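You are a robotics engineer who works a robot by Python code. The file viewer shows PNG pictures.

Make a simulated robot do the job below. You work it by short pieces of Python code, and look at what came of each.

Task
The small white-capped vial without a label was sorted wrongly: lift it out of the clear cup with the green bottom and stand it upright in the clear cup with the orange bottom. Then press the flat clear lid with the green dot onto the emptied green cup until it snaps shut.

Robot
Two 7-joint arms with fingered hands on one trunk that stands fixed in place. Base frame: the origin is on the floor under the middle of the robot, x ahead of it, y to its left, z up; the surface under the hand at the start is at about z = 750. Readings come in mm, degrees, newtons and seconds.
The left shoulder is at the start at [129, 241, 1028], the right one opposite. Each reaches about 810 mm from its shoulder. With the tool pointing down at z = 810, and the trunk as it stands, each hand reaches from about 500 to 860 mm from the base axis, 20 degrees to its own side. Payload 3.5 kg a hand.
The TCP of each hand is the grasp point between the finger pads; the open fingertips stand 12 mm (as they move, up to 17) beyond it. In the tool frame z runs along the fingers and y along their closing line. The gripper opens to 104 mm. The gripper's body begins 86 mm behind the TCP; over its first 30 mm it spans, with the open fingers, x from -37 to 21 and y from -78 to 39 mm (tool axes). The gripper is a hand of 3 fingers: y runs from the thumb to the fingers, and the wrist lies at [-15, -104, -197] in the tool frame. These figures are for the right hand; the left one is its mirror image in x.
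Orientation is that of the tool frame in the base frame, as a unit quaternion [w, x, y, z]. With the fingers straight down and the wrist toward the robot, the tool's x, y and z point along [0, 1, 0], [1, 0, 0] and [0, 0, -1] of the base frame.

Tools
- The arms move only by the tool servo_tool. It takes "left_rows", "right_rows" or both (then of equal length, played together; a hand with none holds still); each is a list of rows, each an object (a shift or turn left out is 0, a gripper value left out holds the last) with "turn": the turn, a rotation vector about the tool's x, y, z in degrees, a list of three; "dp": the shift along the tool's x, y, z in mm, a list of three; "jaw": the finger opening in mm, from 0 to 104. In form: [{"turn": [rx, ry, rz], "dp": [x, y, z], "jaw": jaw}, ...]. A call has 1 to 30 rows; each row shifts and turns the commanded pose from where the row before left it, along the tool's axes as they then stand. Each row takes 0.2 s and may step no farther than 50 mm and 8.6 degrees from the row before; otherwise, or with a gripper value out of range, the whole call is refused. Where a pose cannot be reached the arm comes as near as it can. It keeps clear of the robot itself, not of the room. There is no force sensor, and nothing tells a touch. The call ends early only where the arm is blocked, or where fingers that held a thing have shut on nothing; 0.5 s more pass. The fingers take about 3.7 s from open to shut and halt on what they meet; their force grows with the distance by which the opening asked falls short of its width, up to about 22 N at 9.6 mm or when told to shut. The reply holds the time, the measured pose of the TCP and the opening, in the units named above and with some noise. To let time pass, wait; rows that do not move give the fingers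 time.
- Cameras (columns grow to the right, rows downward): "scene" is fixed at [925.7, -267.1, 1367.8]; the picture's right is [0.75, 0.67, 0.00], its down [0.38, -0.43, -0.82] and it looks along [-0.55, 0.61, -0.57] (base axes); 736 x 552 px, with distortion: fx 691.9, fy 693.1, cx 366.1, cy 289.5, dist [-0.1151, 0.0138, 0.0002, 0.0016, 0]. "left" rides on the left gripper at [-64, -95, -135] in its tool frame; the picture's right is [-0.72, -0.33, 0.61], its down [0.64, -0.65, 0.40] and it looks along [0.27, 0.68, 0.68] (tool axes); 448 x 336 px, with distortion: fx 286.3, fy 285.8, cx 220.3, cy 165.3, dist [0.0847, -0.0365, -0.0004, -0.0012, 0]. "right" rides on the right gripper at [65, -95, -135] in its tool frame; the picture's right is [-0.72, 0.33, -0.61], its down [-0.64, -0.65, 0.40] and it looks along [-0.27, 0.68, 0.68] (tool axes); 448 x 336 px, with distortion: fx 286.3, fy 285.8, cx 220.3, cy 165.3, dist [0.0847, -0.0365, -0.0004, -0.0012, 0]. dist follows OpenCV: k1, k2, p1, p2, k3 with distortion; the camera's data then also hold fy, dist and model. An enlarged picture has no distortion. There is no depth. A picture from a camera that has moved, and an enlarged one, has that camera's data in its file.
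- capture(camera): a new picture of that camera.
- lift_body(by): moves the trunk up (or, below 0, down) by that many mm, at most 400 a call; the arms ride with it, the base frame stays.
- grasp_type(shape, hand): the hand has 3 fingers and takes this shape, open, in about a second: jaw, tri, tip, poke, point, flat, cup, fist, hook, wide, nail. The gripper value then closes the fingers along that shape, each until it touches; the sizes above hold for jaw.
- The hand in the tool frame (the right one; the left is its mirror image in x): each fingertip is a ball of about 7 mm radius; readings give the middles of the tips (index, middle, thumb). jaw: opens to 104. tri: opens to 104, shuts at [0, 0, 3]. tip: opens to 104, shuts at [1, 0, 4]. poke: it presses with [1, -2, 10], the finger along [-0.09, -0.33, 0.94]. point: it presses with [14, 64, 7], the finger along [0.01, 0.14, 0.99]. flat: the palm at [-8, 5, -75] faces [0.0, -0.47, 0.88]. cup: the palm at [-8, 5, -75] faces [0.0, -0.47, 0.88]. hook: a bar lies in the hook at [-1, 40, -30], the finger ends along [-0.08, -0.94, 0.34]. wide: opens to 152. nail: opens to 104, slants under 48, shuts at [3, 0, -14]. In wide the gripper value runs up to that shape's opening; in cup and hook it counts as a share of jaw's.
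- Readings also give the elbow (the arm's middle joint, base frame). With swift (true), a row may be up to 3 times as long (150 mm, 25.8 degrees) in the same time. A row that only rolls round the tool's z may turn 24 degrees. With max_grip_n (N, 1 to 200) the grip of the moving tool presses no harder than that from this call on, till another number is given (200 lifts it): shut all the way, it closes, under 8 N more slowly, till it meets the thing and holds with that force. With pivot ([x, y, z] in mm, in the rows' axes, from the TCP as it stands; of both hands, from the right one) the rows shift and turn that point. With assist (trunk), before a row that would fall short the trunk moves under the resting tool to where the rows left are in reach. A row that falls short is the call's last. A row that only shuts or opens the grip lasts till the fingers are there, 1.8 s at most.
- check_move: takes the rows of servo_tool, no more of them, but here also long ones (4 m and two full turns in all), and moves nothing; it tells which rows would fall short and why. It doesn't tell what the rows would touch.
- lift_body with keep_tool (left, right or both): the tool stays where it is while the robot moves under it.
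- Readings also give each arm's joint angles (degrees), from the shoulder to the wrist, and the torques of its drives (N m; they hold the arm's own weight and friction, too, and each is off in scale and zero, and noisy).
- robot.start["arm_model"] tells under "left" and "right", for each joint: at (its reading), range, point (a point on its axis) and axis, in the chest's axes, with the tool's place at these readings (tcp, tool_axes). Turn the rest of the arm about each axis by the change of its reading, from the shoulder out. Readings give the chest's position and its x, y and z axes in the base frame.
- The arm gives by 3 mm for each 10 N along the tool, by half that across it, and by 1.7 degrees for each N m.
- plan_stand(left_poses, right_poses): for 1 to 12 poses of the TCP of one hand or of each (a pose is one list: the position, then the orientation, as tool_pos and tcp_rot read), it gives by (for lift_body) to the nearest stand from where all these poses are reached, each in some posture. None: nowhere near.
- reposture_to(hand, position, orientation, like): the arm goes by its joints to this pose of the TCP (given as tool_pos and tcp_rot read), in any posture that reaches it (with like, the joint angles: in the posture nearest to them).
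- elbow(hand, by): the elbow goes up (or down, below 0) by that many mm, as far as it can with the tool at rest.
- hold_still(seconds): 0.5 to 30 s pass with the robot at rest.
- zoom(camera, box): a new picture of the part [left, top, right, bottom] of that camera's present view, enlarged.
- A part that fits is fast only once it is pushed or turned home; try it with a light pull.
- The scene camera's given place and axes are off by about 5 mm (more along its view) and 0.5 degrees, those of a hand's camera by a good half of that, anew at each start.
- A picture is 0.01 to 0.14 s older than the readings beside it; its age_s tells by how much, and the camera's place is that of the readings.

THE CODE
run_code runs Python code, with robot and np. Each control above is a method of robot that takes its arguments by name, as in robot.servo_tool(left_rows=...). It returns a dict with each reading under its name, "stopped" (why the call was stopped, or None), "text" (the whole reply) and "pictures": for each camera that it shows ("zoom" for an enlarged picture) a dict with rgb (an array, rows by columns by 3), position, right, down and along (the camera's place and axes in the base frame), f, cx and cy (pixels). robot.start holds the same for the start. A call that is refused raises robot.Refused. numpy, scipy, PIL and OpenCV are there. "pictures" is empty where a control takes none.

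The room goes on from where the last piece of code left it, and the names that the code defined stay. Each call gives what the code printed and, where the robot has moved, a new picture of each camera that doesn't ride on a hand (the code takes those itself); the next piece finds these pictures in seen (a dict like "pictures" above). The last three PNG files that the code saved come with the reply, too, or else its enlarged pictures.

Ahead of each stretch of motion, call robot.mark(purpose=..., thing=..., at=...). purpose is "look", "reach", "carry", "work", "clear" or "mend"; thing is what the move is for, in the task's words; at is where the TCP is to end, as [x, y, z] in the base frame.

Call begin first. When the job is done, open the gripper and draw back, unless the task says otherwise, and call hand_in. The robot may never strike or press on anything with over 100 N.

Request:
begin()

```text
The code runs in /workdir/runs/start0.
time: 0.0
left_tool_pos: [407.2, 395.6, 1066.7]
left_tcp_rot: [0.0, 0.707, 0.707, 0.0]
left_width: 103.4
left_shape: jaw
left_fingertips: [[-5.6, 57.9, 3.3], [11.1, 58.7, 4.1], [-0.7, -59.2, 1.6]]
left_joint angles: [37.0, 95.6, 31.4, 120.5, 101.7, -98.9, 33.7]
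left_joint torques: [4.14, 6.97, 3.61, -1.73, -0.29, 0.39, 0.06]
left_elbow: [138.3, 537.0, 1076.5]
right_tool_pos: [567.2, 7.8, 1003.8]
right_tcp_rot: [0.0, 0.707, 0.707, 0.0]
right_width: 103.9
right_shape: jaw
right_fingertips: [[6.3, 58.1, 2.9], [-10.7, 58.6, 3.7], [-0.1, -58.4, 2.6]]
right_joint angles: [109.0, 4.6, -57.2, 92.5, 51.5, -115.2, 68.3]
right_joint torques: [12.21, -0.1, 6.31, 0.73, -0.87, 0.37, 0.38]
right_elbow: [431.8, -239.1, 1051.5]
trunk travel left (down, up): [-128.0, 626.0]
chest position: [110.2, 0.2, 1034.3]
chest axes: [[0.9524, -0.0002, -0.3048], [0.0002, 1.0, 0.0], [0.3048, -0.0001, 0.9524]]
at 0 s; pictures: scene
```

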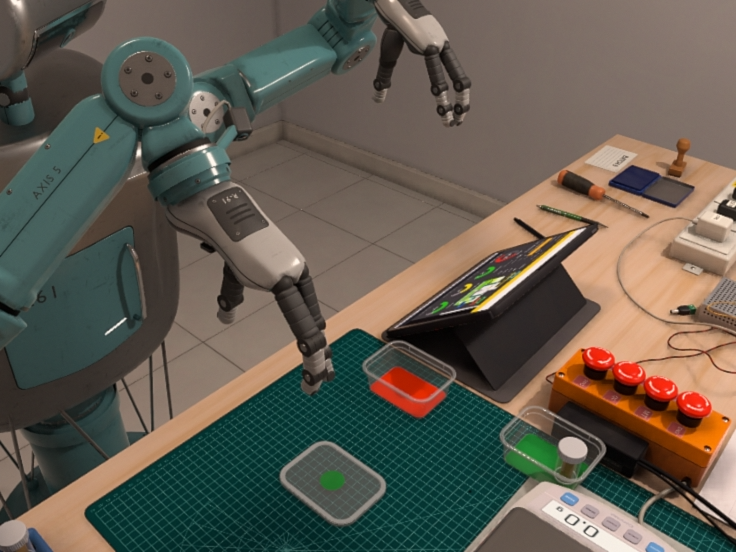

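```python
import numpy as np, json
from PIL import Image
print({k:v for k,v in robot.start.items() if k not in('pictures','text')})
p=robot.start['pictures']['scene']
print({k:v for k,v in p.items() if k!='rgb'})
z1=robot.zoom(camera='scene',box=[480,390,620,495])
z2=robot.zoom(camera='scene',box=[345,325,475,425])
z3=robot.zoom(camera='scene',box=[265,430,400,535])
for z in (z1,z2,z3):
    print({k:v for k,v in z['pictures']['zoom'].items() if k!='rgb'}, z['pictures']['zoom']['rgb'].shape)
```

```text
{'stopped': None, 'time': 0.0, 'left_tool_pos': [407.2, 395.6, 1066.7], 'left_tcp_rot': [0.0, 0.707, 0.707, 0.0], 'left_width': 103.4, 'left_shape': 'jaw', 'left_fingertips': [[-5.6, 57.9, 3.3], [11.1, 58.7, 4.1], [-0.7, -59.2, 1.6]], 'left_joint angles': [37.0, 95.6, 31.4, 120.5, 101.7, -98.9, 33.7], 'left_joint torques': [4.14, 6.97, 3.61, -1.73, -0.29, 0.39, 0.06], 'left_elbow': [138.3, 537.0, 1076.5], 'right_tool_pos': [567.2, 7.8, 1003.8], 'right_tcp_rot': [0.0, 0.707, 0.707, 0.0], 'right_width': 103.9, 'right_shape': 'jaw', 'right_fingertips': [[6.3, 58.1, 2.9], [-10.7, 58.6, 3.7], [-0.1, -58.4, 2.6]], 'right_joint angles': [109.0, 4.6, -57.2, 92.5, 51.5, -115.2, 68.3], 'right_joint torques': [12.21, -0.1, 6.31, 0.73, -0.87, 0.37, 0.38], 'right_elbow': [431.8, -239.1, 1051.5], 'trunk travel left (down, up)': [-128.0, 626.0], 'chest position': [110.2, 0.2, 1034.3], 'chest axes': [[0.9524, -0.0002, -0.3048], [0.0002, 1.0, 0.0], [0.3048, -0.0001, 0.9524]], 'arm_model': {'left': {'at': [37.03, 95.64, 31.38, 120.45, 101.65, -98.87, 33.7], 'range': [[-66.0, 170.0], [-23.0, 147.0], [-147.0, 147.0], [2.0, 144.0], [-164.0, 164.0], [-115.0, 115.0], [-172.0, 172.0]], 'point': [[20.0, 173.5, 0.0], [20.0, 240.5, 0.0], [14.7, 330.6, 7.1], [12.8, 539.2, 50.3], [47.7, 514.2, 133.5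], [113.7, 410.4, 277.4], [158.6, 410.4, 245.6]], 'axis': [[0.0, -1.0, 0.0], [0.7983, 0.0, 0.6023], [0.0592, -0.9952, -0.0784], [0.9274, 0.0839, -0.3646], [-0.3484, 0.5485, -0.7601], [-0.3208, -0.8317, -0.4531], [-0.8165, 0.0004, 0.5773]], 'slides': [False, False, False, False, False, False, False], 'tcp': [273.2, 395.2, 121.3], 'tool_axes': [[0.0006, 1.0, 0.0002], [0.9525, -0.0006, 0.3047], [0.3047, 0.0, -0.9525]]}, 'right': {'at': [109.01, 4.6, -57.25, 92.54, 51.46, -115.16, 68.28], 'range': [[-66.0, 170.0], [-23.0, 147.0], [-147.0, 147.0], [2.0, 144.0], [-164.0, 164.0], [-115.0, 115.0], [-172.0, 172.0]], 'point': [[20.0, -173.5, 0.0], [20.0, -240.5, 0.0], [105.3, -247.8, 29.4], [301.0, -240.6, 113.2], [314.2, -166.9, 169.4], [285.0, -7.7, 267.6], [329.9, -7.7, 235.9]], 'axis': [[0.0, -1.0, 0.0], [0.3257, 0.0, -0.9455], [0.9424, -0.0802, 0.3246], [-0.3149, -0.5393, 0.781], [-0.1541, 0.841, 0.5186], [0.5364, -0.3696, 0.7587], [0.8166, -0.0001, -0.5773]], 'slides': [False, False, False, False, False, False, False], 'tcp': [444.6, 7.4, 111.6], 'tool_axes': [[-0.0002, 1.0, -0.0004], [0.9524, 0.0003, 0.3047], [0.3047, -0.0003, -0.9524]]}}}
{'position': array([ 925.7, -267.1, 1367.8]), 'right': array([0.7453, 0.6667, 0.    ]), 'down': array([ 0.3815, -0.4264, -0.8202]), 'along': array([-0.5468,  0.6112, -0.5721]), 'f': 691.9, 'cx': 366.1, 'cy': 289.5, 'fy': 693.1, 'dist': array([-0.1151,  0.0138,  0.0002,  0.0016,  0.    ]), 'model': 'radial', 'age_s': 0.017}
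{'position': array([ 925.7, -267.1, 1367.8]), 'right': array([0.7453, 0.6667, 0.    ]), 'down': array([ 0.3815, -0.4264, -0.8202]), 'along': array([-0.5468,  0.6112, -0.5721]), 'f': 3477.4, 'cx': -573.4, 'cy': -506.9, 'age_s': 0.017} (550, 736, 3)
{'position': array([ 925.7, -267.1, 1367.8]), 'right': array([0.7453, 0.6667, 0.    ]), 'down': array([ 0.3815, -0.4264, -0.8202]), 'along': array([-0.5468,  0.6112, -0.5721]), 'f': 3783.1, 'cx': 126.5, 'cy': -194.2, 'age_s': 0.017} (550, 736, 3)
{'position': array([ 925.7, -267.1, 1367.8]), 'right': array([0.7453, 0.6667, 0.    ]), 'down': array([ 0.3815, -0.4264, -0.8202]), 'along': array([-0.5468,  0.6112, -0.5721]), 'f': 3508.9, 'cx': 542.5, 'cy': -714.7, 'age_s': 0.017} (550, 736, 3)
at 0 s; pictures: 002_zoom.png, 003_zoom.png, 004_zoom.png
```

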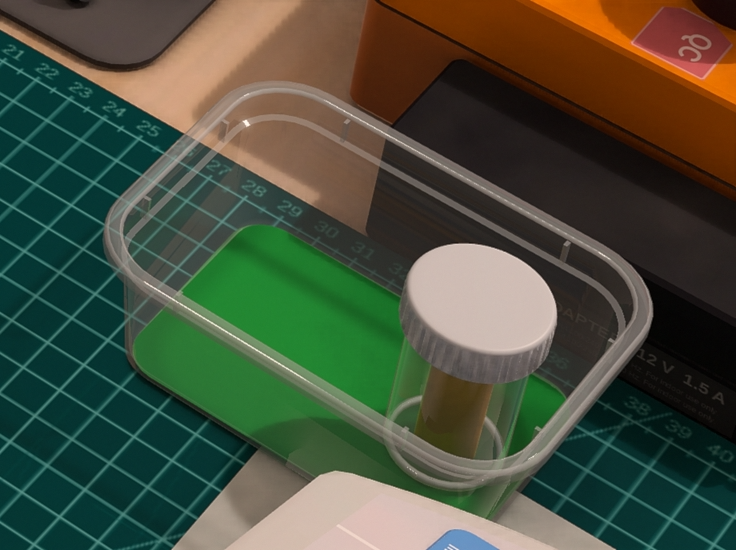

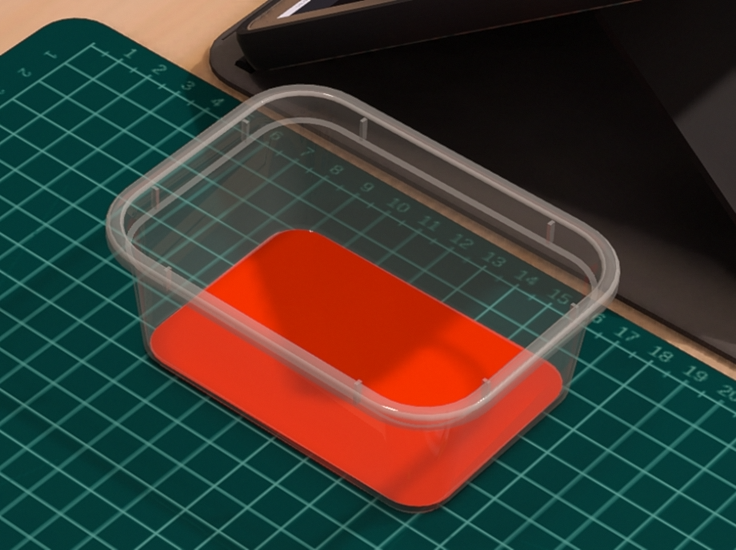

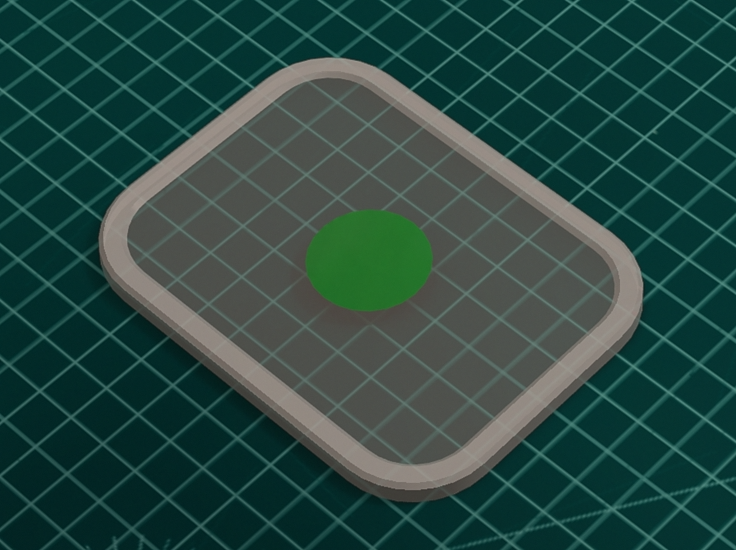

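```python
import cv2
Z1,Z2,Z3=[z['pictures']['zoom'] for z in (z1,z2,z3)]
S0=robot.start['pictures']['scene']
r=robot.capture(camera='right'); R0=r['pictures']['right']
r=robot.capture(camera='left'); L0=r['pictures']['left']
print({k:v for k,v in R0.items() if k!='rgb'})
print({k:v for k,v in L0.items() if k!='rgb'})
Image.fromarray(R0['rgb']).resize((896,672),Image.LANCZOS).save('r0.png')
Image.fromarray(L0['rgb']).resize((896,672),Image.LANCZOS).save('l0.png')
Image.fromarray(S0['rgb']).resize((1472,1104),Image.LANCZOS).save('s0.png')
```

```text
{'position': array([ 472.8,   72.5, 1139.3]), 'right': array([ 0.3273, -0.7177,  0.6146]), 'down': array([-0.6524, -0.6422, -0.4024]), 'along': array([ 0.6835, -0.2692, -0.6785]), 'f': 286.3, 'cx': 220.3, 'cy': 165.3, 'fy': 285.8, 'dist': array([ 0.0847, -0.0365, -0.0004, -0.0012,  0.    ]), 'model': 'radial', 'age_s': 0.033}
{'position': array([ 312.8,  331.5, 1200.9]), 'right': array([-0.3274, -0.7191, -0.6129]), 'down': array([-0.653 ,  0.6411, -0.4032]), 'along': array([ 0.6829,  0.2682, -0.6796]), 'f': 286.3, 'cx': 220.3, 'cy': 165.3, 'fy': 285.8, 'dist': array([ 0.0847, -0.0365, -0.0004, -0.0012,  0.    ]), 'model': 'radial', 'age_s': 0.047}
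at 0 s; pictures: r0.png, l0.png, s0.png
```

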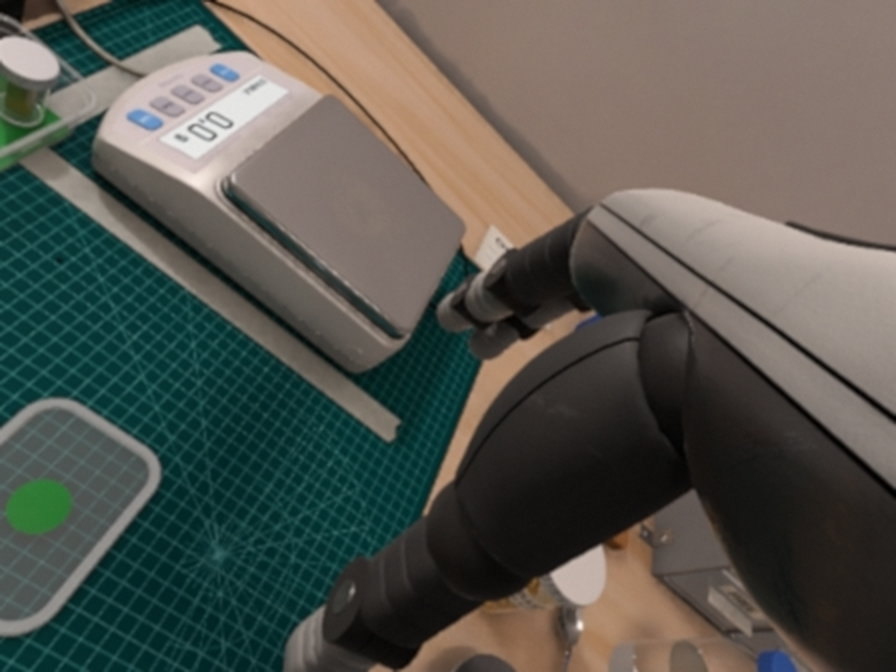

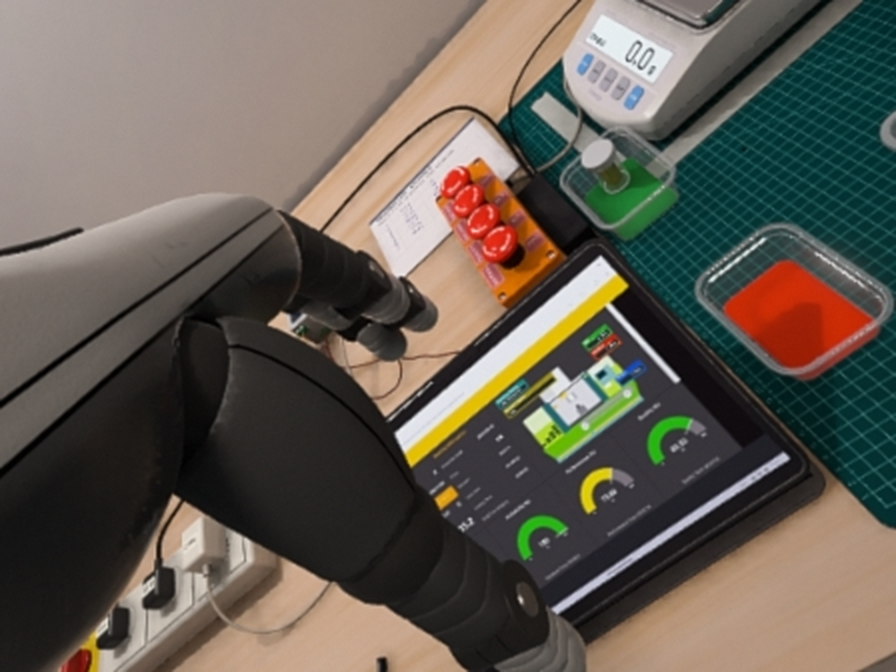

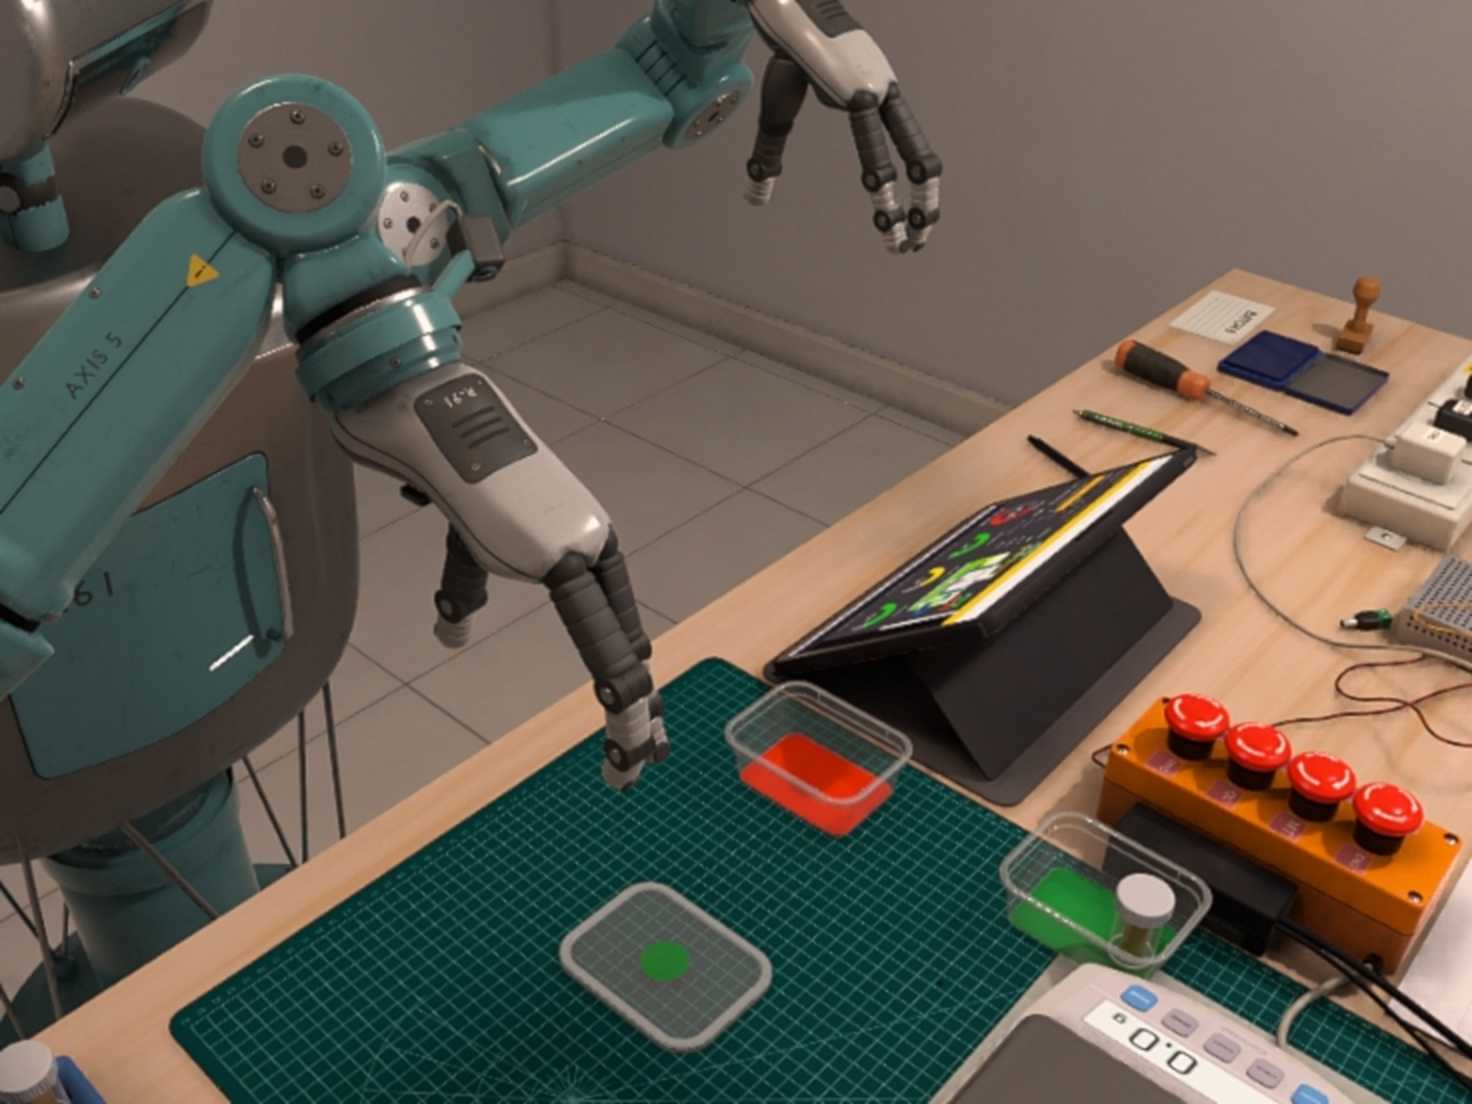

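```python
ZL1=robot.zoom(camera='left',box=[270,55,350,125])['pictures']['zoom']
ZL2=robot.zoom(camera='left',box=[338,100,448,195])['pictures']['zoom']
ZR1=robot.zoom(camera='right',box=[0,0,100,90])['pictures']['zoom']
for z in (ZL1,ZL2,ZR1): print({k:v for k,v in z.items() if k!='rgb'}, z['rgb'].shape)
```

```text
{'position': array([ 312.8,  331.5, 1200.9]), 'right': array([-0.3274, -0.7191, -0.6129]), 'down': array([-0.653 ,  0.6411, -0.4032]), 'along': array([ 0.6829,  0.2682, -0.6796]), 'f': 1375.4, 'cx': -201.1, 'cy': 523.6, 'age_s': 0.047} (333, 448, 3)
{'position': array([ 312.8,  331.5, 1200.9]), 'right': array([-0.3274, -0.7191, -0.6129]), 'down': array([-0.653 ,  0.6411, -0.4032]), 'along': array([ 0.6829,  0.2682, -0.6796]), 'f': 1015.9, 'cx': -356.1, 'cy': 228.5, 'age_s': 0.047} (333, 448, 3)
{'position': array([ 472.8,   72.5, 1139.3]), 'right': array([ 0.3273, -0.7177,  0.6146]), 'down': array([-0.6524, -0.6422, -0.4024]), 'along': array([ 0.6835, -0.2692, -0.6785]), 'f': 1086.2, 'cx': 845.7, 'cy': 607.5, 'age_s': 0.033} (333, 448, 3)
at 0 s; pictures: 007_zoom.png, 008_zoom.png, 009_zoom.png
```

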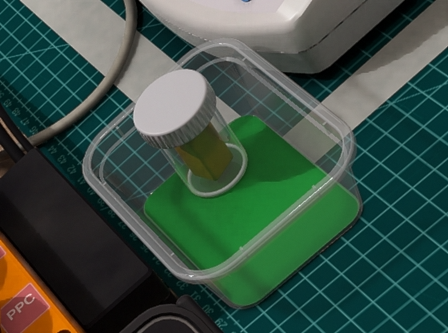

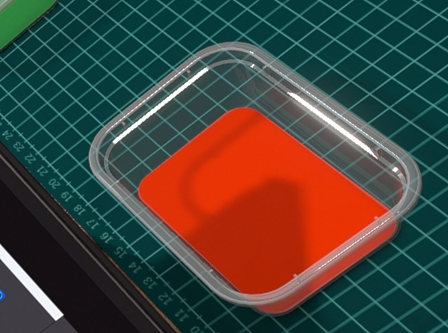

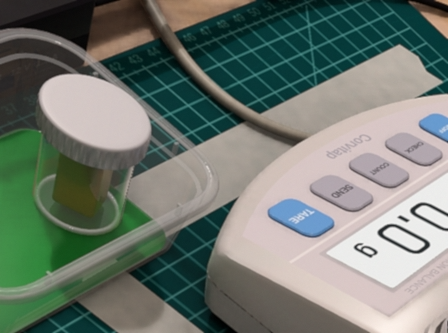

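```python
from scipy.optimize import least_squares
from scipy.spatial.transform import Rotation as Rot
def Kd(c):
    K=np.array([[c['f'],0,c['cx']],[0,c.get('fy',c['f']),c['cy']],[0,0,1.]])
    d=np.array(c.get('dist',np.zeros(5)),float) if c.get('dist',None) is not None else np.zeros(5)
    return K,d
def Rc(c):
    M=np.array([c['right'],c['down'],c['along']],float)
    u,s,vt=np.linalg.svd(M); return u@vt
def ray(c,uv):
    K,d=Kd(c)
    n=cv2.undistortPointsIter(np.array([[uv]],float),K,d,None,None,(3,50,1e-9))[0,0] if hasattr(cv2,'undistortPointsIter') else cv2.undistortPoints(np.array([[uv]],float),K,d)[0,0]
    v=Rc(c).T@np.array([n[0],n[1],1]); return np.array(c['position'],float),v/np.linalg.norm(v)
def onz(c,uv,z):
    o,v=ray(c,uv); return o+v*(z-o[2])/v[2]
def proj(c,P):
    K,d=Kd(c); P=np.atleast_2d(P).astype(float)
    Q=(P-np.array(c['position']))@Rc(c).T
    return cv2.projectPoints(Q,np.zeros(3),np.zeros(3),K,d)[0][:,0]
def tri(obs):
    A=np.zeros((3,3));b=np.zeros(3);rs=[ray(c,uv) for c,uv in obs]
    for o,v in rs:
        M=np.eye(3)-np.outer(v,v);A+=M;b+=M@o
    P=np.linalg.solve(A,b)
    return P,[float(np.linalg.norm(np.cross(P-o,v))) for o,v in rs]
np.set_printoptions(precision=2,suppress=True)
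print('cap top',tri([(Z1,(478,298)),(ZL1,(170,102)),(ZR1,(94,111))]))
print('cap top s,l',tri([(Z1,(478,298)),(ZL1,(170,102))]))
print('cap top s,r',tri([(Z1,(478,298)),(ZR1,(94,111))]))
print('vial bot',tri([(Z1,(444,443)),(ZL1,(216,169)),(ZR1,(77,205))]))
print('dot',tri([(Z3,(369,260)),(R0,(19.5,253))]))
for z in (750,755,760): print(z,onz(Z3,(369,260),z))
print('orange centre',tri([(Z2,(356,367)),(ZL2,(268,207))]))
```

```text
cap top (array([751.9 , 264.11, 801.1 ]), [0.35766478747372127, 0.9733334680121326, 1.1597269328185822])
cap top s,l (array([752.5 , 263.7 , 801.65]), [0.157619079982639, 0.15761907998288865])
cap top s,r (array([751.81, 265.11, 799.65]), [0.21580571857515676, 0.21580571857485517])
vial bot (array([752.22, 264.05, 753.99]), [0.6836848641581023, 1.358825271978378, 1.9173721473716465])
dot (array([559.19,  82.53, 755.9 ]), [2.3416242111293952, 2.3416242111294516])
750 [556.77  88.04 750.  ]
755 [559.75  85.16 755.  ]
760 [562.74  82.29 760.  ]
orange centre (array([528.16, 253.34, 750.81]), [3.2561117077590938, 3.2561117077591217])
at 0 s; pictures: none, as the robot has not moved
```

```python
def ortho(c,z,x0,x1,y0,y1,s=4):
    # top view: image up = +x, image left = +y
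    xs=np.arange(x1,x0,-1/s); ys=np.arange(y1,y0,-1/s)
    X,Y=np.meshgrid(xs,ys,indexing='ij')
    P=np.c_[X.ravel(),Y.ravel(),np.full(X.size,z)]
    uv=proj(c,P).reshape(X.shape+(2,)).astype(np.float32)
    return cv2.remap(c['rgb'],uv[...,0],uv[...,1],cv2.INTER_CUBIC)
def gridlab(im,x0,x1,y0,y1,s,step=50):
    im=im.copy()
    for x in range(int(np.ceil(x0/step)*step),int(x1),step):
        r=int((x1-x)*s); cv2.line(im,(0,r),(12,r),(255,255,0),1); cv2.putText(im,str(x),(14,r+4),0,0.4,(255,255,0),1)
        for y in range(int(np.ceil(y0/step)*step),int(y1),step):
            cv2.drawMarker(im,(int((y1-y)*s),r),(255,255,0),0,6)
    for y in range(int(np.ceil(y0/step)*step),int(y1),step):
        c_=int((y1-y)*s); cv2.line(im,(c_,0),(c_,12),(255,255,0),1); cv2.putText(im,str(y),(c_-12,24),0,0.4,(255,255,0),1)
    return im
a=(400,950,-100,500,2)
Image.fromarray(gridlab(ortho(S0,752,*a),*a)).save('o1.png')
Image.fromarray(gridlab(ortho(L0,752,*a),*a)).save('o2.png')
Image.fromarray(gridlab(ortho(R0,752,*a),*a)).save('o3.png')
```

```text
at 0 s; pictures: o1.png, o2.png, o3.png
```

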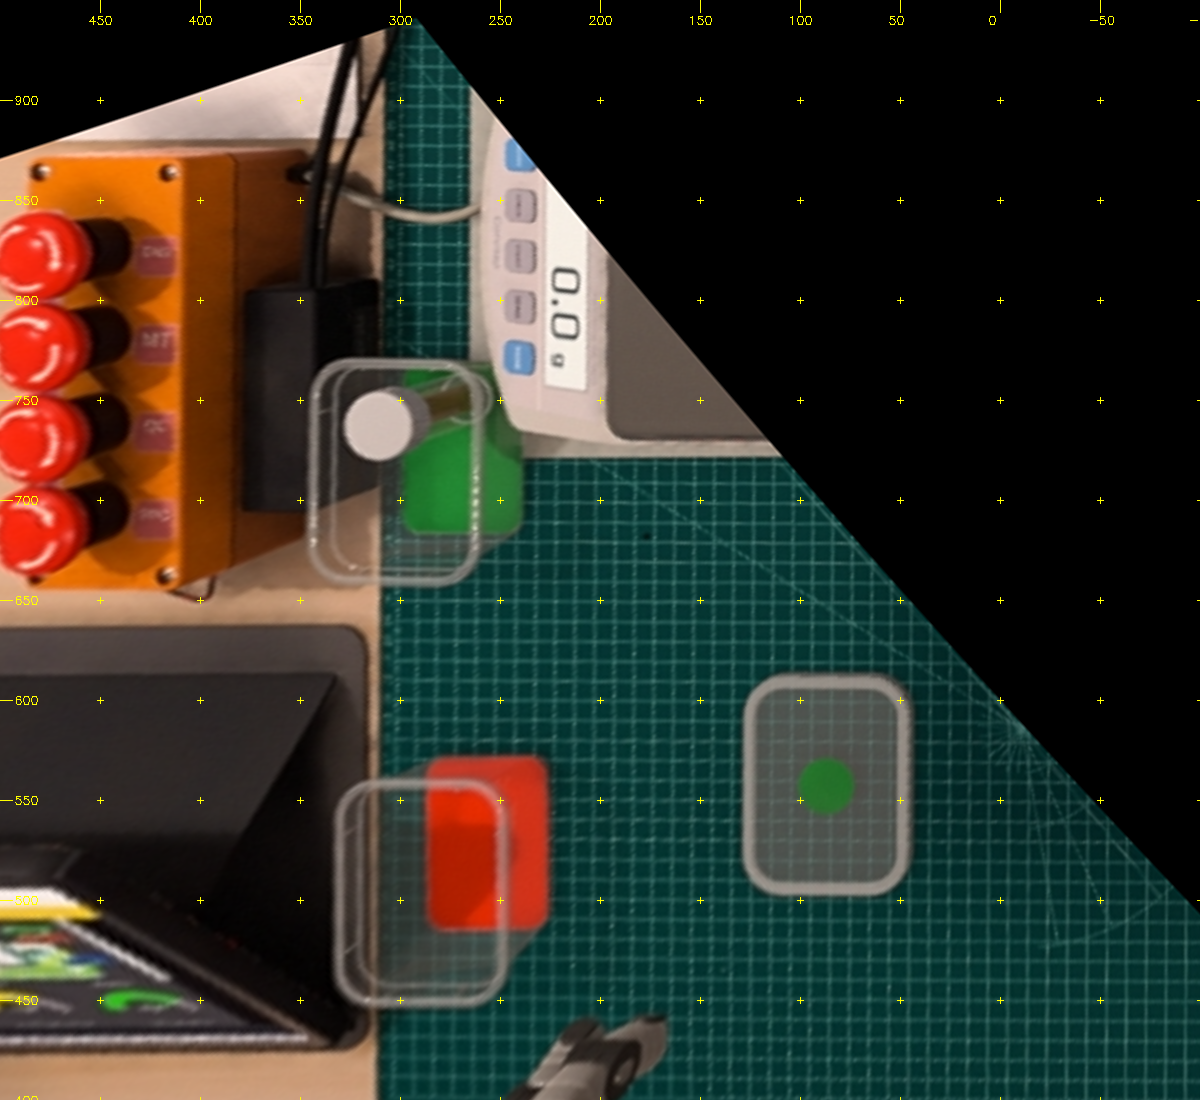

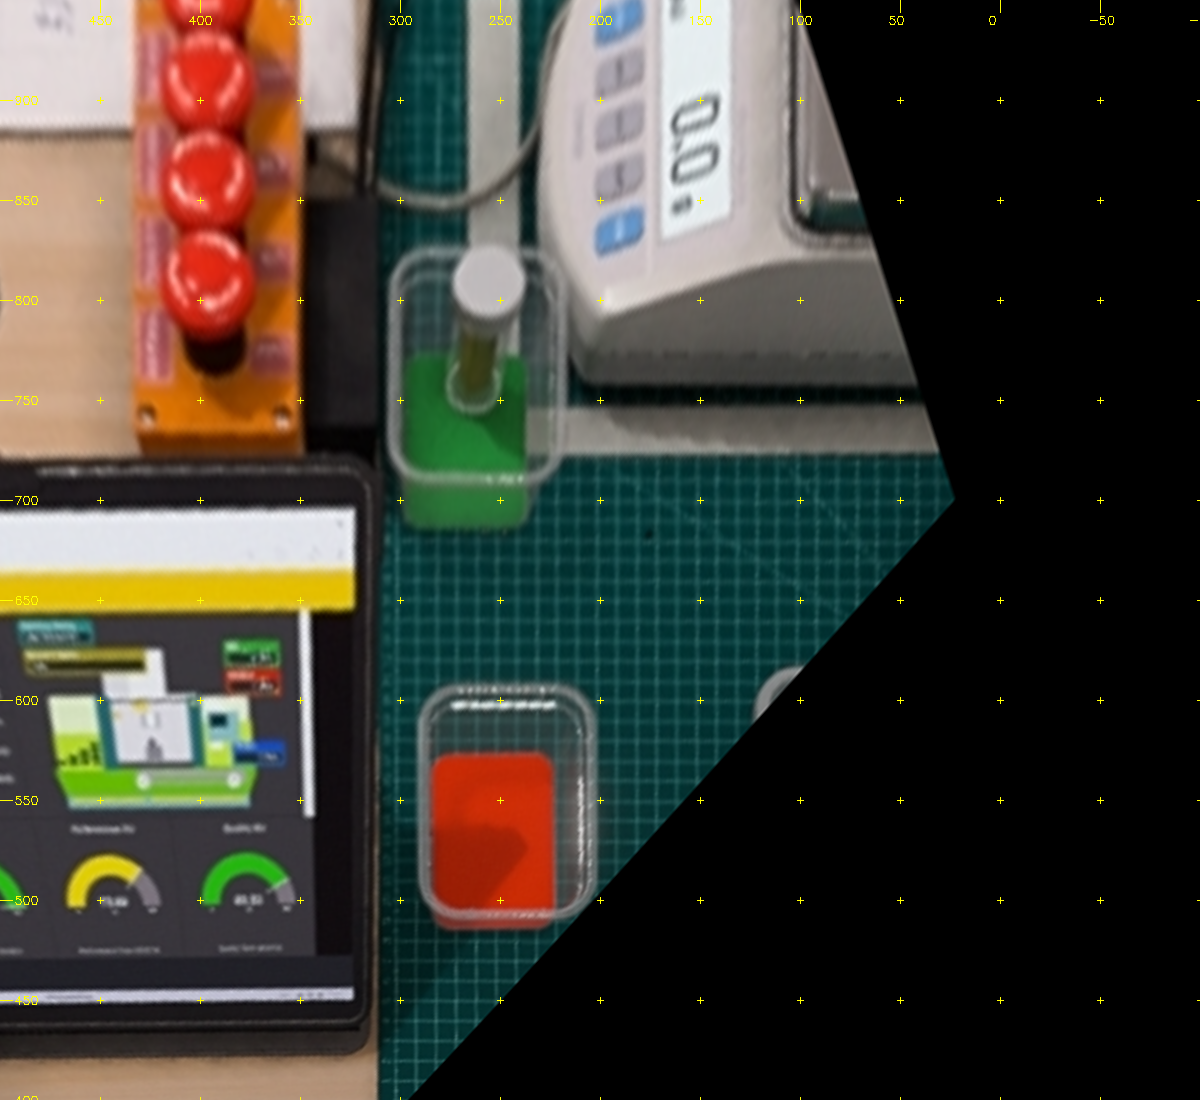

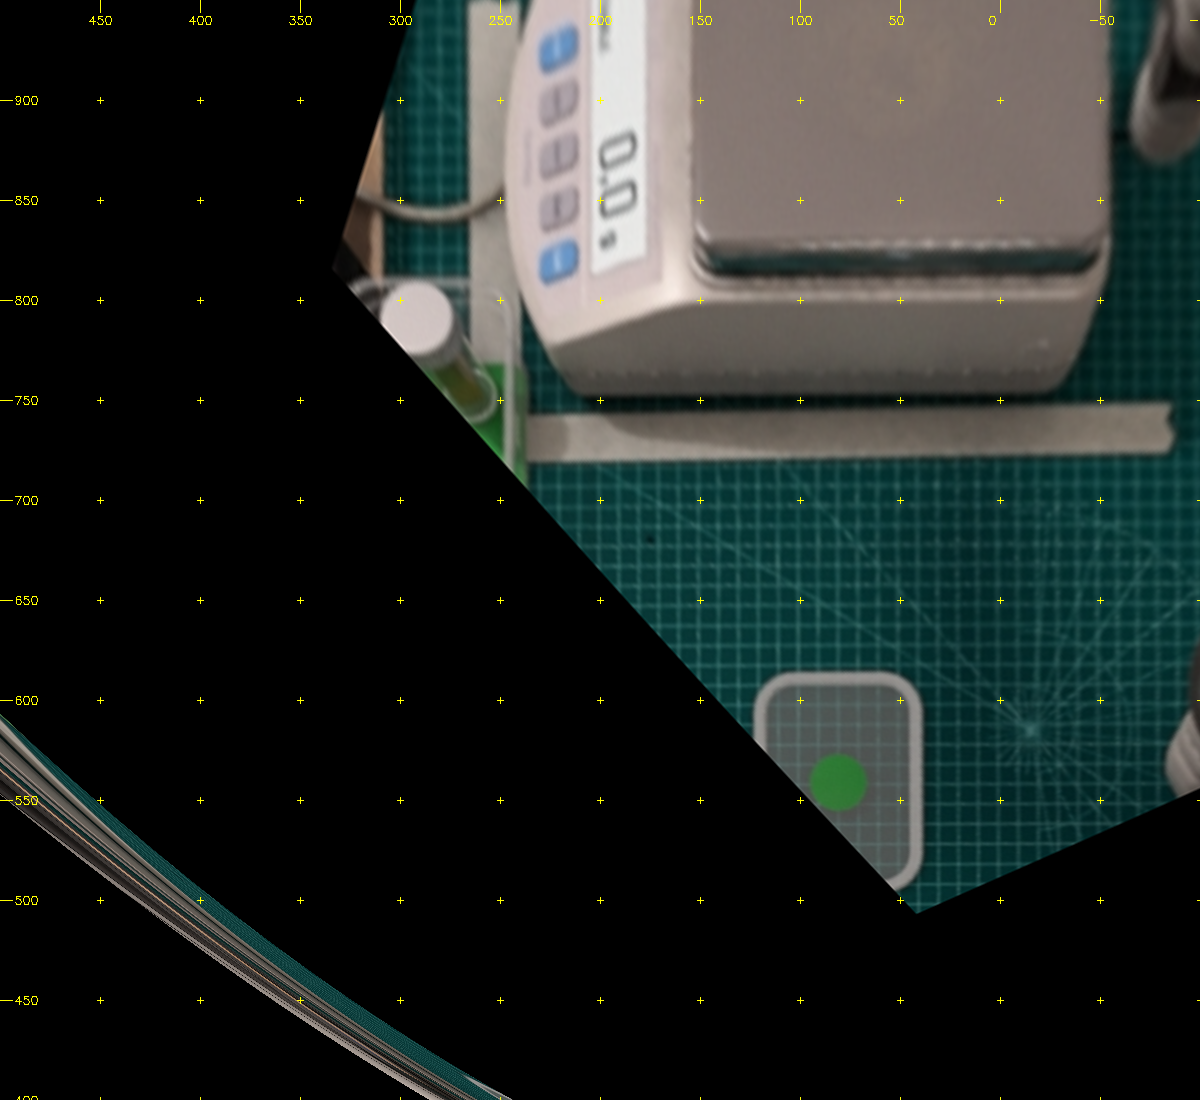

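```python
Z4=robot.zoom(camera='scene',box=[290,455,400,540])['pictures']['zoom']
Z5=robot.zoom(camera='scene',box=[255,310,375,400])['pictures']['zoom']
ZR2=robot.zoom(camera='right',box=[0,185,100,260])['pictures']['zoom']
ZR3=robot.zoom(camera='right',box=[0,245,100,320])['pictures']['zoom']
def crop(c,box,k,name):
    im=Image.fromarray(c['rgb'] if isinstance(c,dict) else c).crop(box); im=im.resize((int(im.width*k),int(im.height*k)),Image.BICUBIC); im.save(name)
crop(Z4,(180,150,680,500),3,'a.png')
crop(Z5,(0,0,736,550),1.5,'b.png')
crop(ZR2,(0,0,448,333),3,'c.png')
```

```text
at 0 s; pictures: a.png, b.png, c.png
```

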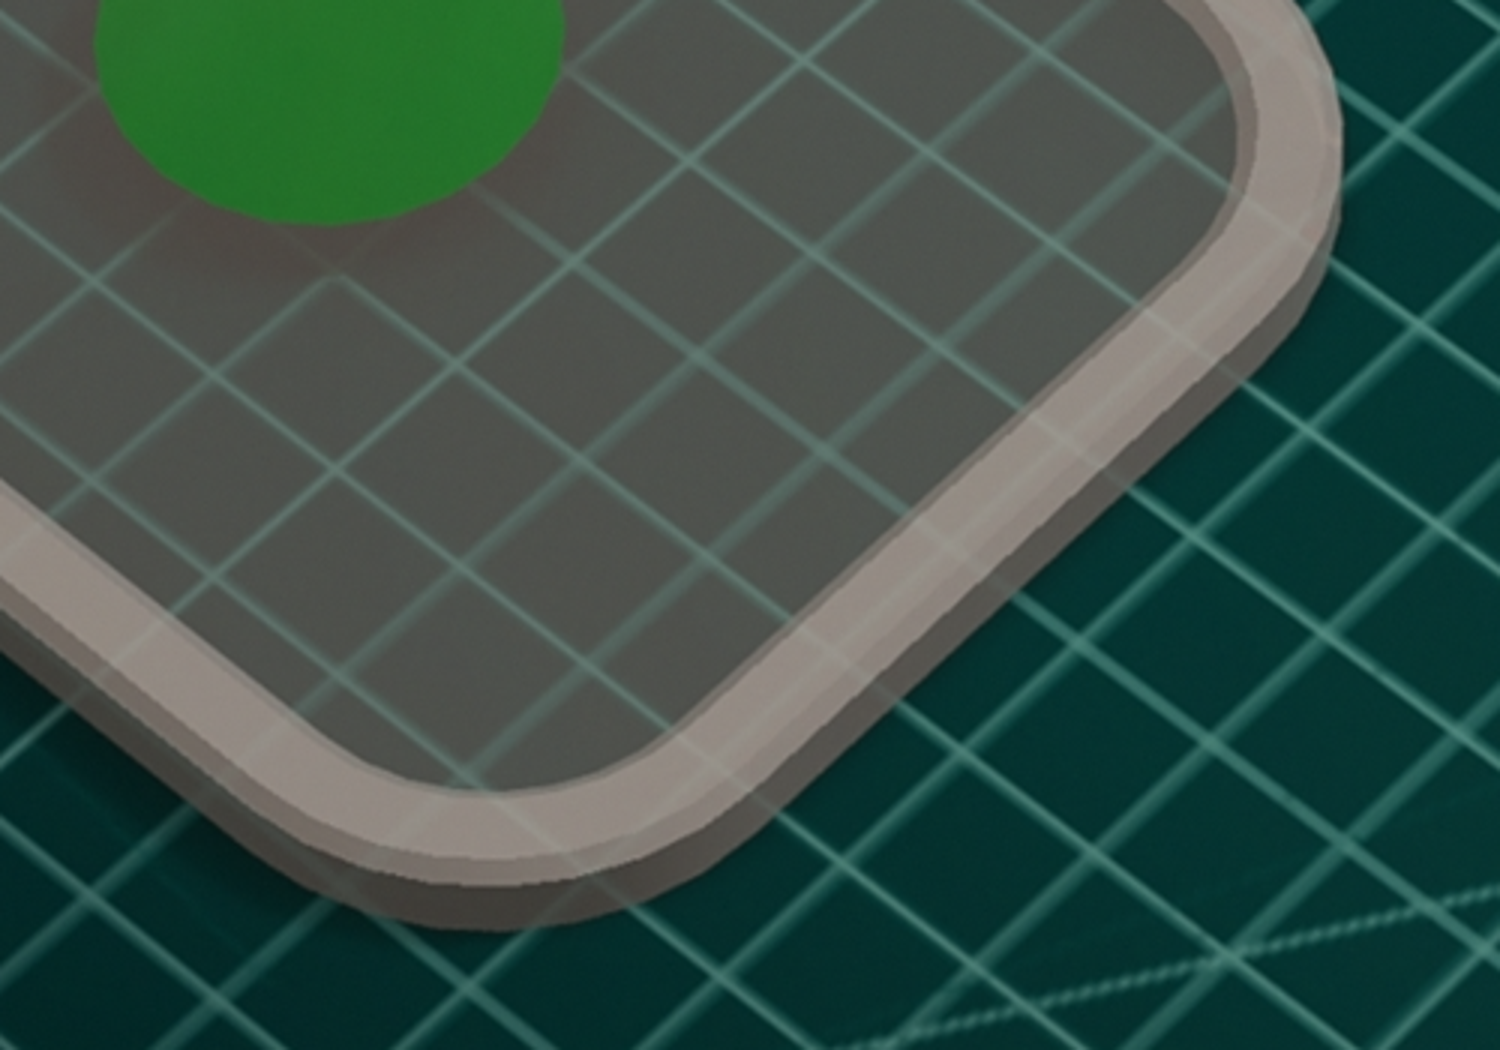

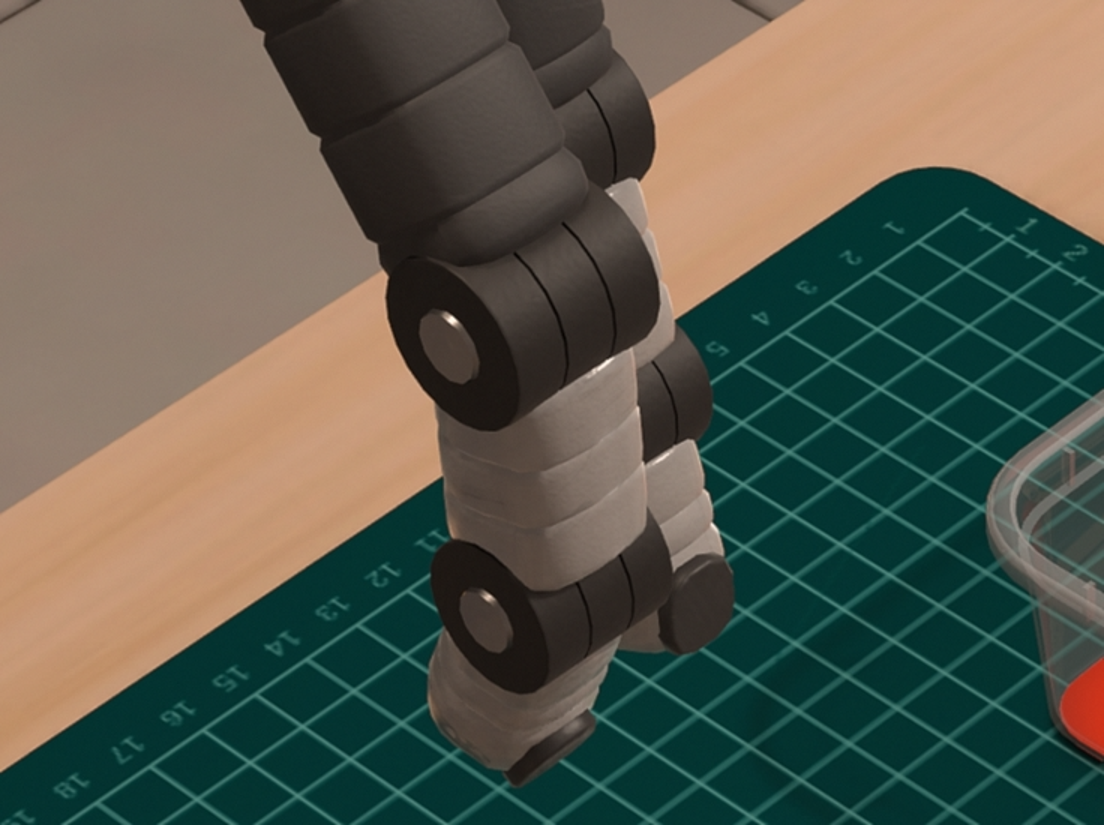

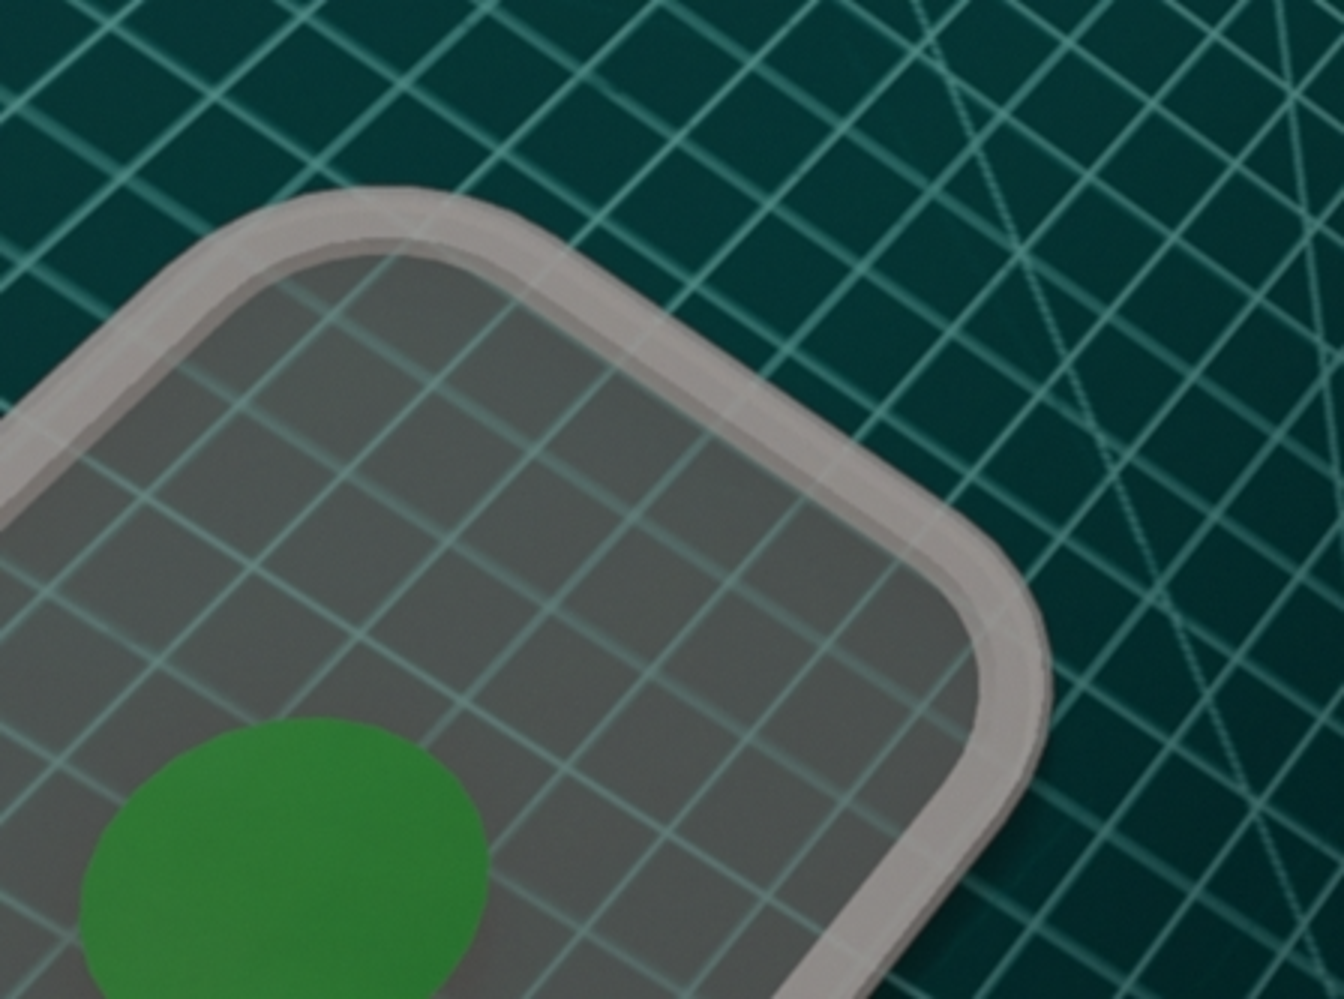

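```python
ZS=[]
for box in ([80,460,210,552],[160,400,290,497],[200,470,330,552],[250,380,380,470],[320,325,440,415],[370,400,500,497],[360,460,490,552],[430,390,540,470],[600,470,736,552],[540,455,660,545]):
    ZS.append(robot.zoom(camera='scene',box=box)['pictures']['zoom'])
ZLs=[robot.zoom(camera='left',box=b)['pictures']['zoom'] for b in ([330,40,430,115],[360,0,448,66],[300,80,400,155],[348,160,448,235],[240,20,320,90],[370,70,448,135])]
ZRs=[robot.zoom(camera='right',box=b)['pictures']['zoom'] for b in ([0,80,110,165],[0,140,110,225],[70,160,180,245],[60,230,170,315],[130,200,240,285],[170,120,250,210],[10,0,130,60],[0,260,110,336])]
def gridobs(c,z,rng,win=24,s=5):
    x0,x1,y0,y1=rng
    h,w=c['rgb'].shape[:2]
    cs=np.array([onz(c,uv,z) for uv in ((0,0),(w,0),(0,h),(w,h))])
    x0=max(x0,np.floor(cs[:,0].min()));x1=min(x1,np.ceil(cs[:,0].max()));y0=max(y0,np.floor(cs[:,1].min()));y1=min(y1,np.ceil(cs[:,1].max()))
    if x1-x0<win or y1-y0<win: return []
    im=ortho(c,z,x0,x1,y0,y1,s).astype(np.float32)
    r,g,b=im[...,0],im[...,1],im[...,2]
    mask=((g-r)>12)&(np.abs(g-b)<0.25*g+4)&((b-r)>8)
    gg=cv2.GaussianBlur(g,(0,0),0.35*s)-cv2.GaussianBlur(g,(0,0),1.5*s)
    out=[];n=20*s
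    for i in range(0,im.shape[0]-n,n//2):
        for j in range(0,im.shape[1]-n,n//2):
            if mask[max(i-8,0):i+n+8,max(j-8,0):j+n+8].mean()<0.995: continue
            W=gg[i:i+n,j:j+n]; res=[]
            for pr in (np.median(W,1),np.median(W,0)):
                f=pr[:n//2]+pr[n//2:]; k=f.argmax(); m=len(f)
                a_,b_,c_=f[(k-1)%m],f[k],f[(k+1)%m]
                kk=k+0.5*(a_-c_)/(a_-2*b_+c_)
                if kk<n/4: kk+=n/2
                res.append((kk,b_))
            if min(res[0][1],res[1][1])<6: continue
            P=np.array([x1-(i+res[0][0])/s,y1-(j+res[1][0])/s,z])
            out.append(P)
    return out
G={}
for name,L in (('s',ZS),('l',ZLs),('r',ZRs)):
    P=np.array(sum([gridobs(c,752,(380,960,-130,310)) for c in L],[]))
    G[name]=P; print(name,len(P))
import matplotlib; matplotlib.use('Agg'); import matplotlib.pyplot as plt
fig,ax=plt.subplots(2,3,figsize=(16,10))
for k,n in enumerate('slr'):
    P=G[n]
    for d in (0,1):
        sc=ax[d,k].scatter(-P[:,1],P[:,0],c=P[:,d]%10,cmap='hsv',vmin=0,vmax=10); plt.colorbar(sc)
plt.savefig('a.png')
```

```text
s 764
l 342
r 482
Traceback (most recent call last):
  File "code7", line 36, in <module>
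    import matplotlib; matplotlib.use('Agg'); import matplotlib.pyplot as plt
    ^^^^^^^^^^^^^^^^^
ModuleNotFoundError: No module named 'matplotlib'
at 0 s; pictures: 035_zoom.png, 036_zoom.png, 037_zoom.png
```

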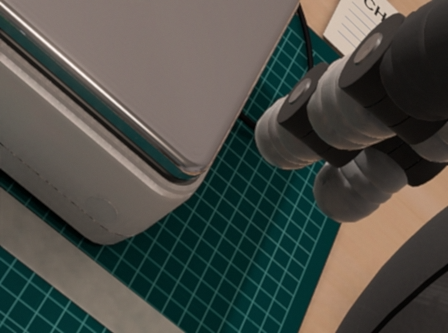

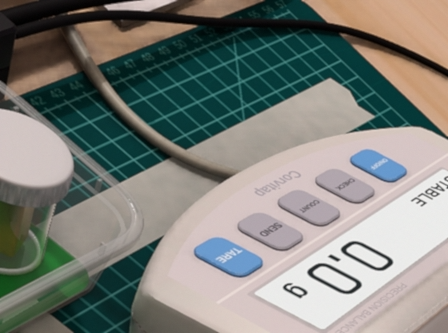

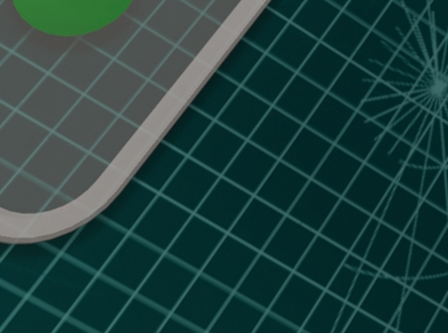

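```python
def homog(A,B):
    return cv2.findHomography(A.astype(np.float64),B.astype(np.float64),0)[0]
def appH(H,A):
    q=np.c_[A,np.ones(len(A))]@H.T; return q[:,:2]/q[:,2:]
def index_grid(P,seed):
    d=np.linalg.norm(P[:,:2]-seed,axis=1); m=d<max(35,np.sort(d)[15])
    ph=np.array([np.angle(np.exp(2j*np.pi*P[m,k]/10).mean())*10/2/np.pi for k in (0,1)])
    H=np.array([[1,0,-ph[0]],[0,1,-ph[1]],[0,0,1.]])
    for rad in (45,70,100,140,190,250,330,500):
        Q=appH(H,P[:,:2]); I=np.round(Q/10)*10; e=np.linalg.norm(Q-I,axis=1)
        m=(d<rad+d.min())&(e<1.3)
        if rad<80:
            A=np.linalg.lstsq(np.c_[P[m,:2],np.ones(m.sum())],I[m],rcond=None)[0].T; H=np.r_[A,[[0,0,1]]]
        else: H=homog(P[m,:2],I[m])
    Q=appH(H,P[:,:2]); I=np.round(Q/10)*10; e=np.linalg.norm(Q-I,axis=1); m=e<0.5
    return ph,H,I,m,e
IDX={}
for n,bd in (('s',(682,177)),('l',(683,176)),('r',(680,175))):
    ph,H,I,m,e=index_grid(G[n],np.array([650,175]))
    print(n,ph,m.sum(),len(m),e[m].mean(),appH(H,np.array([bd])),appH(H,np.array([[583,-10],[585,-15],[500,300]])))
    IDX[n]=(H,I,m)
```

```text
s [-0.15  2.96] 764 764 0.09682042138267152 [[682.48 174.29]] [[583.56 -15.68]
 [585.61 -20.72]
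 [498.14 297.42]]
l [-1.36  1.85] 342 342 0.08525053835648876 [[684.43 174.19]] [[585.05 -12.28]
 [587.07 -17.29]
 [500.82 297.98]]
r [-2.79  0.45] 482 482 0.05911374189601699 [[682.98 174.59]] [[584.94 -10.71]
 [586.92 -15.71]
 [502.58 300.5 ]]
at 0 s; pictures: none, as the robot has not moved
```

```python
CAM0={'s':S0,'l':L0,'r':R0}
def corr(c,p):
    # p: dpos in camera axes (mm), drot in camera axes (deg)
    c=dict(c); R=Rc(c)
    c['position']=np.array(c['position'])+R.T@p[:3]
    R2=Rot.from_rotvec(np.radians(p[3:6])).as_matrix()@R
    c['right'],c['down'],c['along']=R2
    return c
def nrm(c,P):
    Q=(P-np.array(c['position']))@Rc(c).T; return Q[:,:2]/Q[:,2:]
def matpts(m,I):
    x0,y0,yaw,z,sx,sy=m
    a=np.radians(yaw); d=(I-[650,180])*[1+sx/100,1+sy/100]
    return np.c_[650+x0+d[:,0]*np.cos(a)-d[:,1]*np.sin(a),180+y0+d[:,0]*np.sin(a)+d[:,1]*np.cos(a),np.full(len(I),z)]
def res(v,ps):
    out=[]
    for k,n in enumerate('slr'):
        H,I,m=IDX[n]; p=v[6+6*k:12+6*k]
        o=nrm(CAM0[n],G[n][m]); q=nrm(corr(CAM0[n],p),matpts(v[:6],I[m]))
        out.append(((o-q)/0.0003).ravel())
        sg=np.array([3,3,5,.3,.3,.3]) if n=='s' else np.array([1.7,1.7,2.5,.17,.17,.17])
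        out.append(p/sg)
    out.append(v[4:6]/ps)
    return np.concatenate(out)
for ps in (5,0.01):
    s=least_squares(res,np.r_[0,0,0,752,0,0,np.zeros(18)],args=(ps,))
    cov=np.linalg.inv(s.jac.T@s.jac)
    print(ps,s.cost,s.x[:6],np.sqrt(np.diag(cov))[:6]); print(s.x[6:].reshape(3,6))
```

```text
5 245.28640816023045 [ -1.26   2.21  -0.03 753.26  -0.49  -0.55] [1.71 1.2  0.1  2.45 0.5  0.5 ]
[[-1.57 -3.31 -5.33  0.09  0.1   0.3 ]
 [ 0.59 -0.02  1.53 -0.01  0.    0.17]
 [-0.55 -0.26  0.48 -0.15  0.02 -0.35]]
0.01 251.3924541672505 [ -0.18   2.23  -0.02 751.03   0.02  -0.02] [1.33 1.2  0.1  1.33 0.01 0.01]
[[-1.33 -2.16 -8.76  0.09  0.1   0.3 ]
 [ 0.08  0.83  1.21 -0.01 -0.    0.17]
 [-0.15  0.02  0.89 -0.15  0.02 -0.34]]
at 0 s; pictures: none, as the robot has not moved
```

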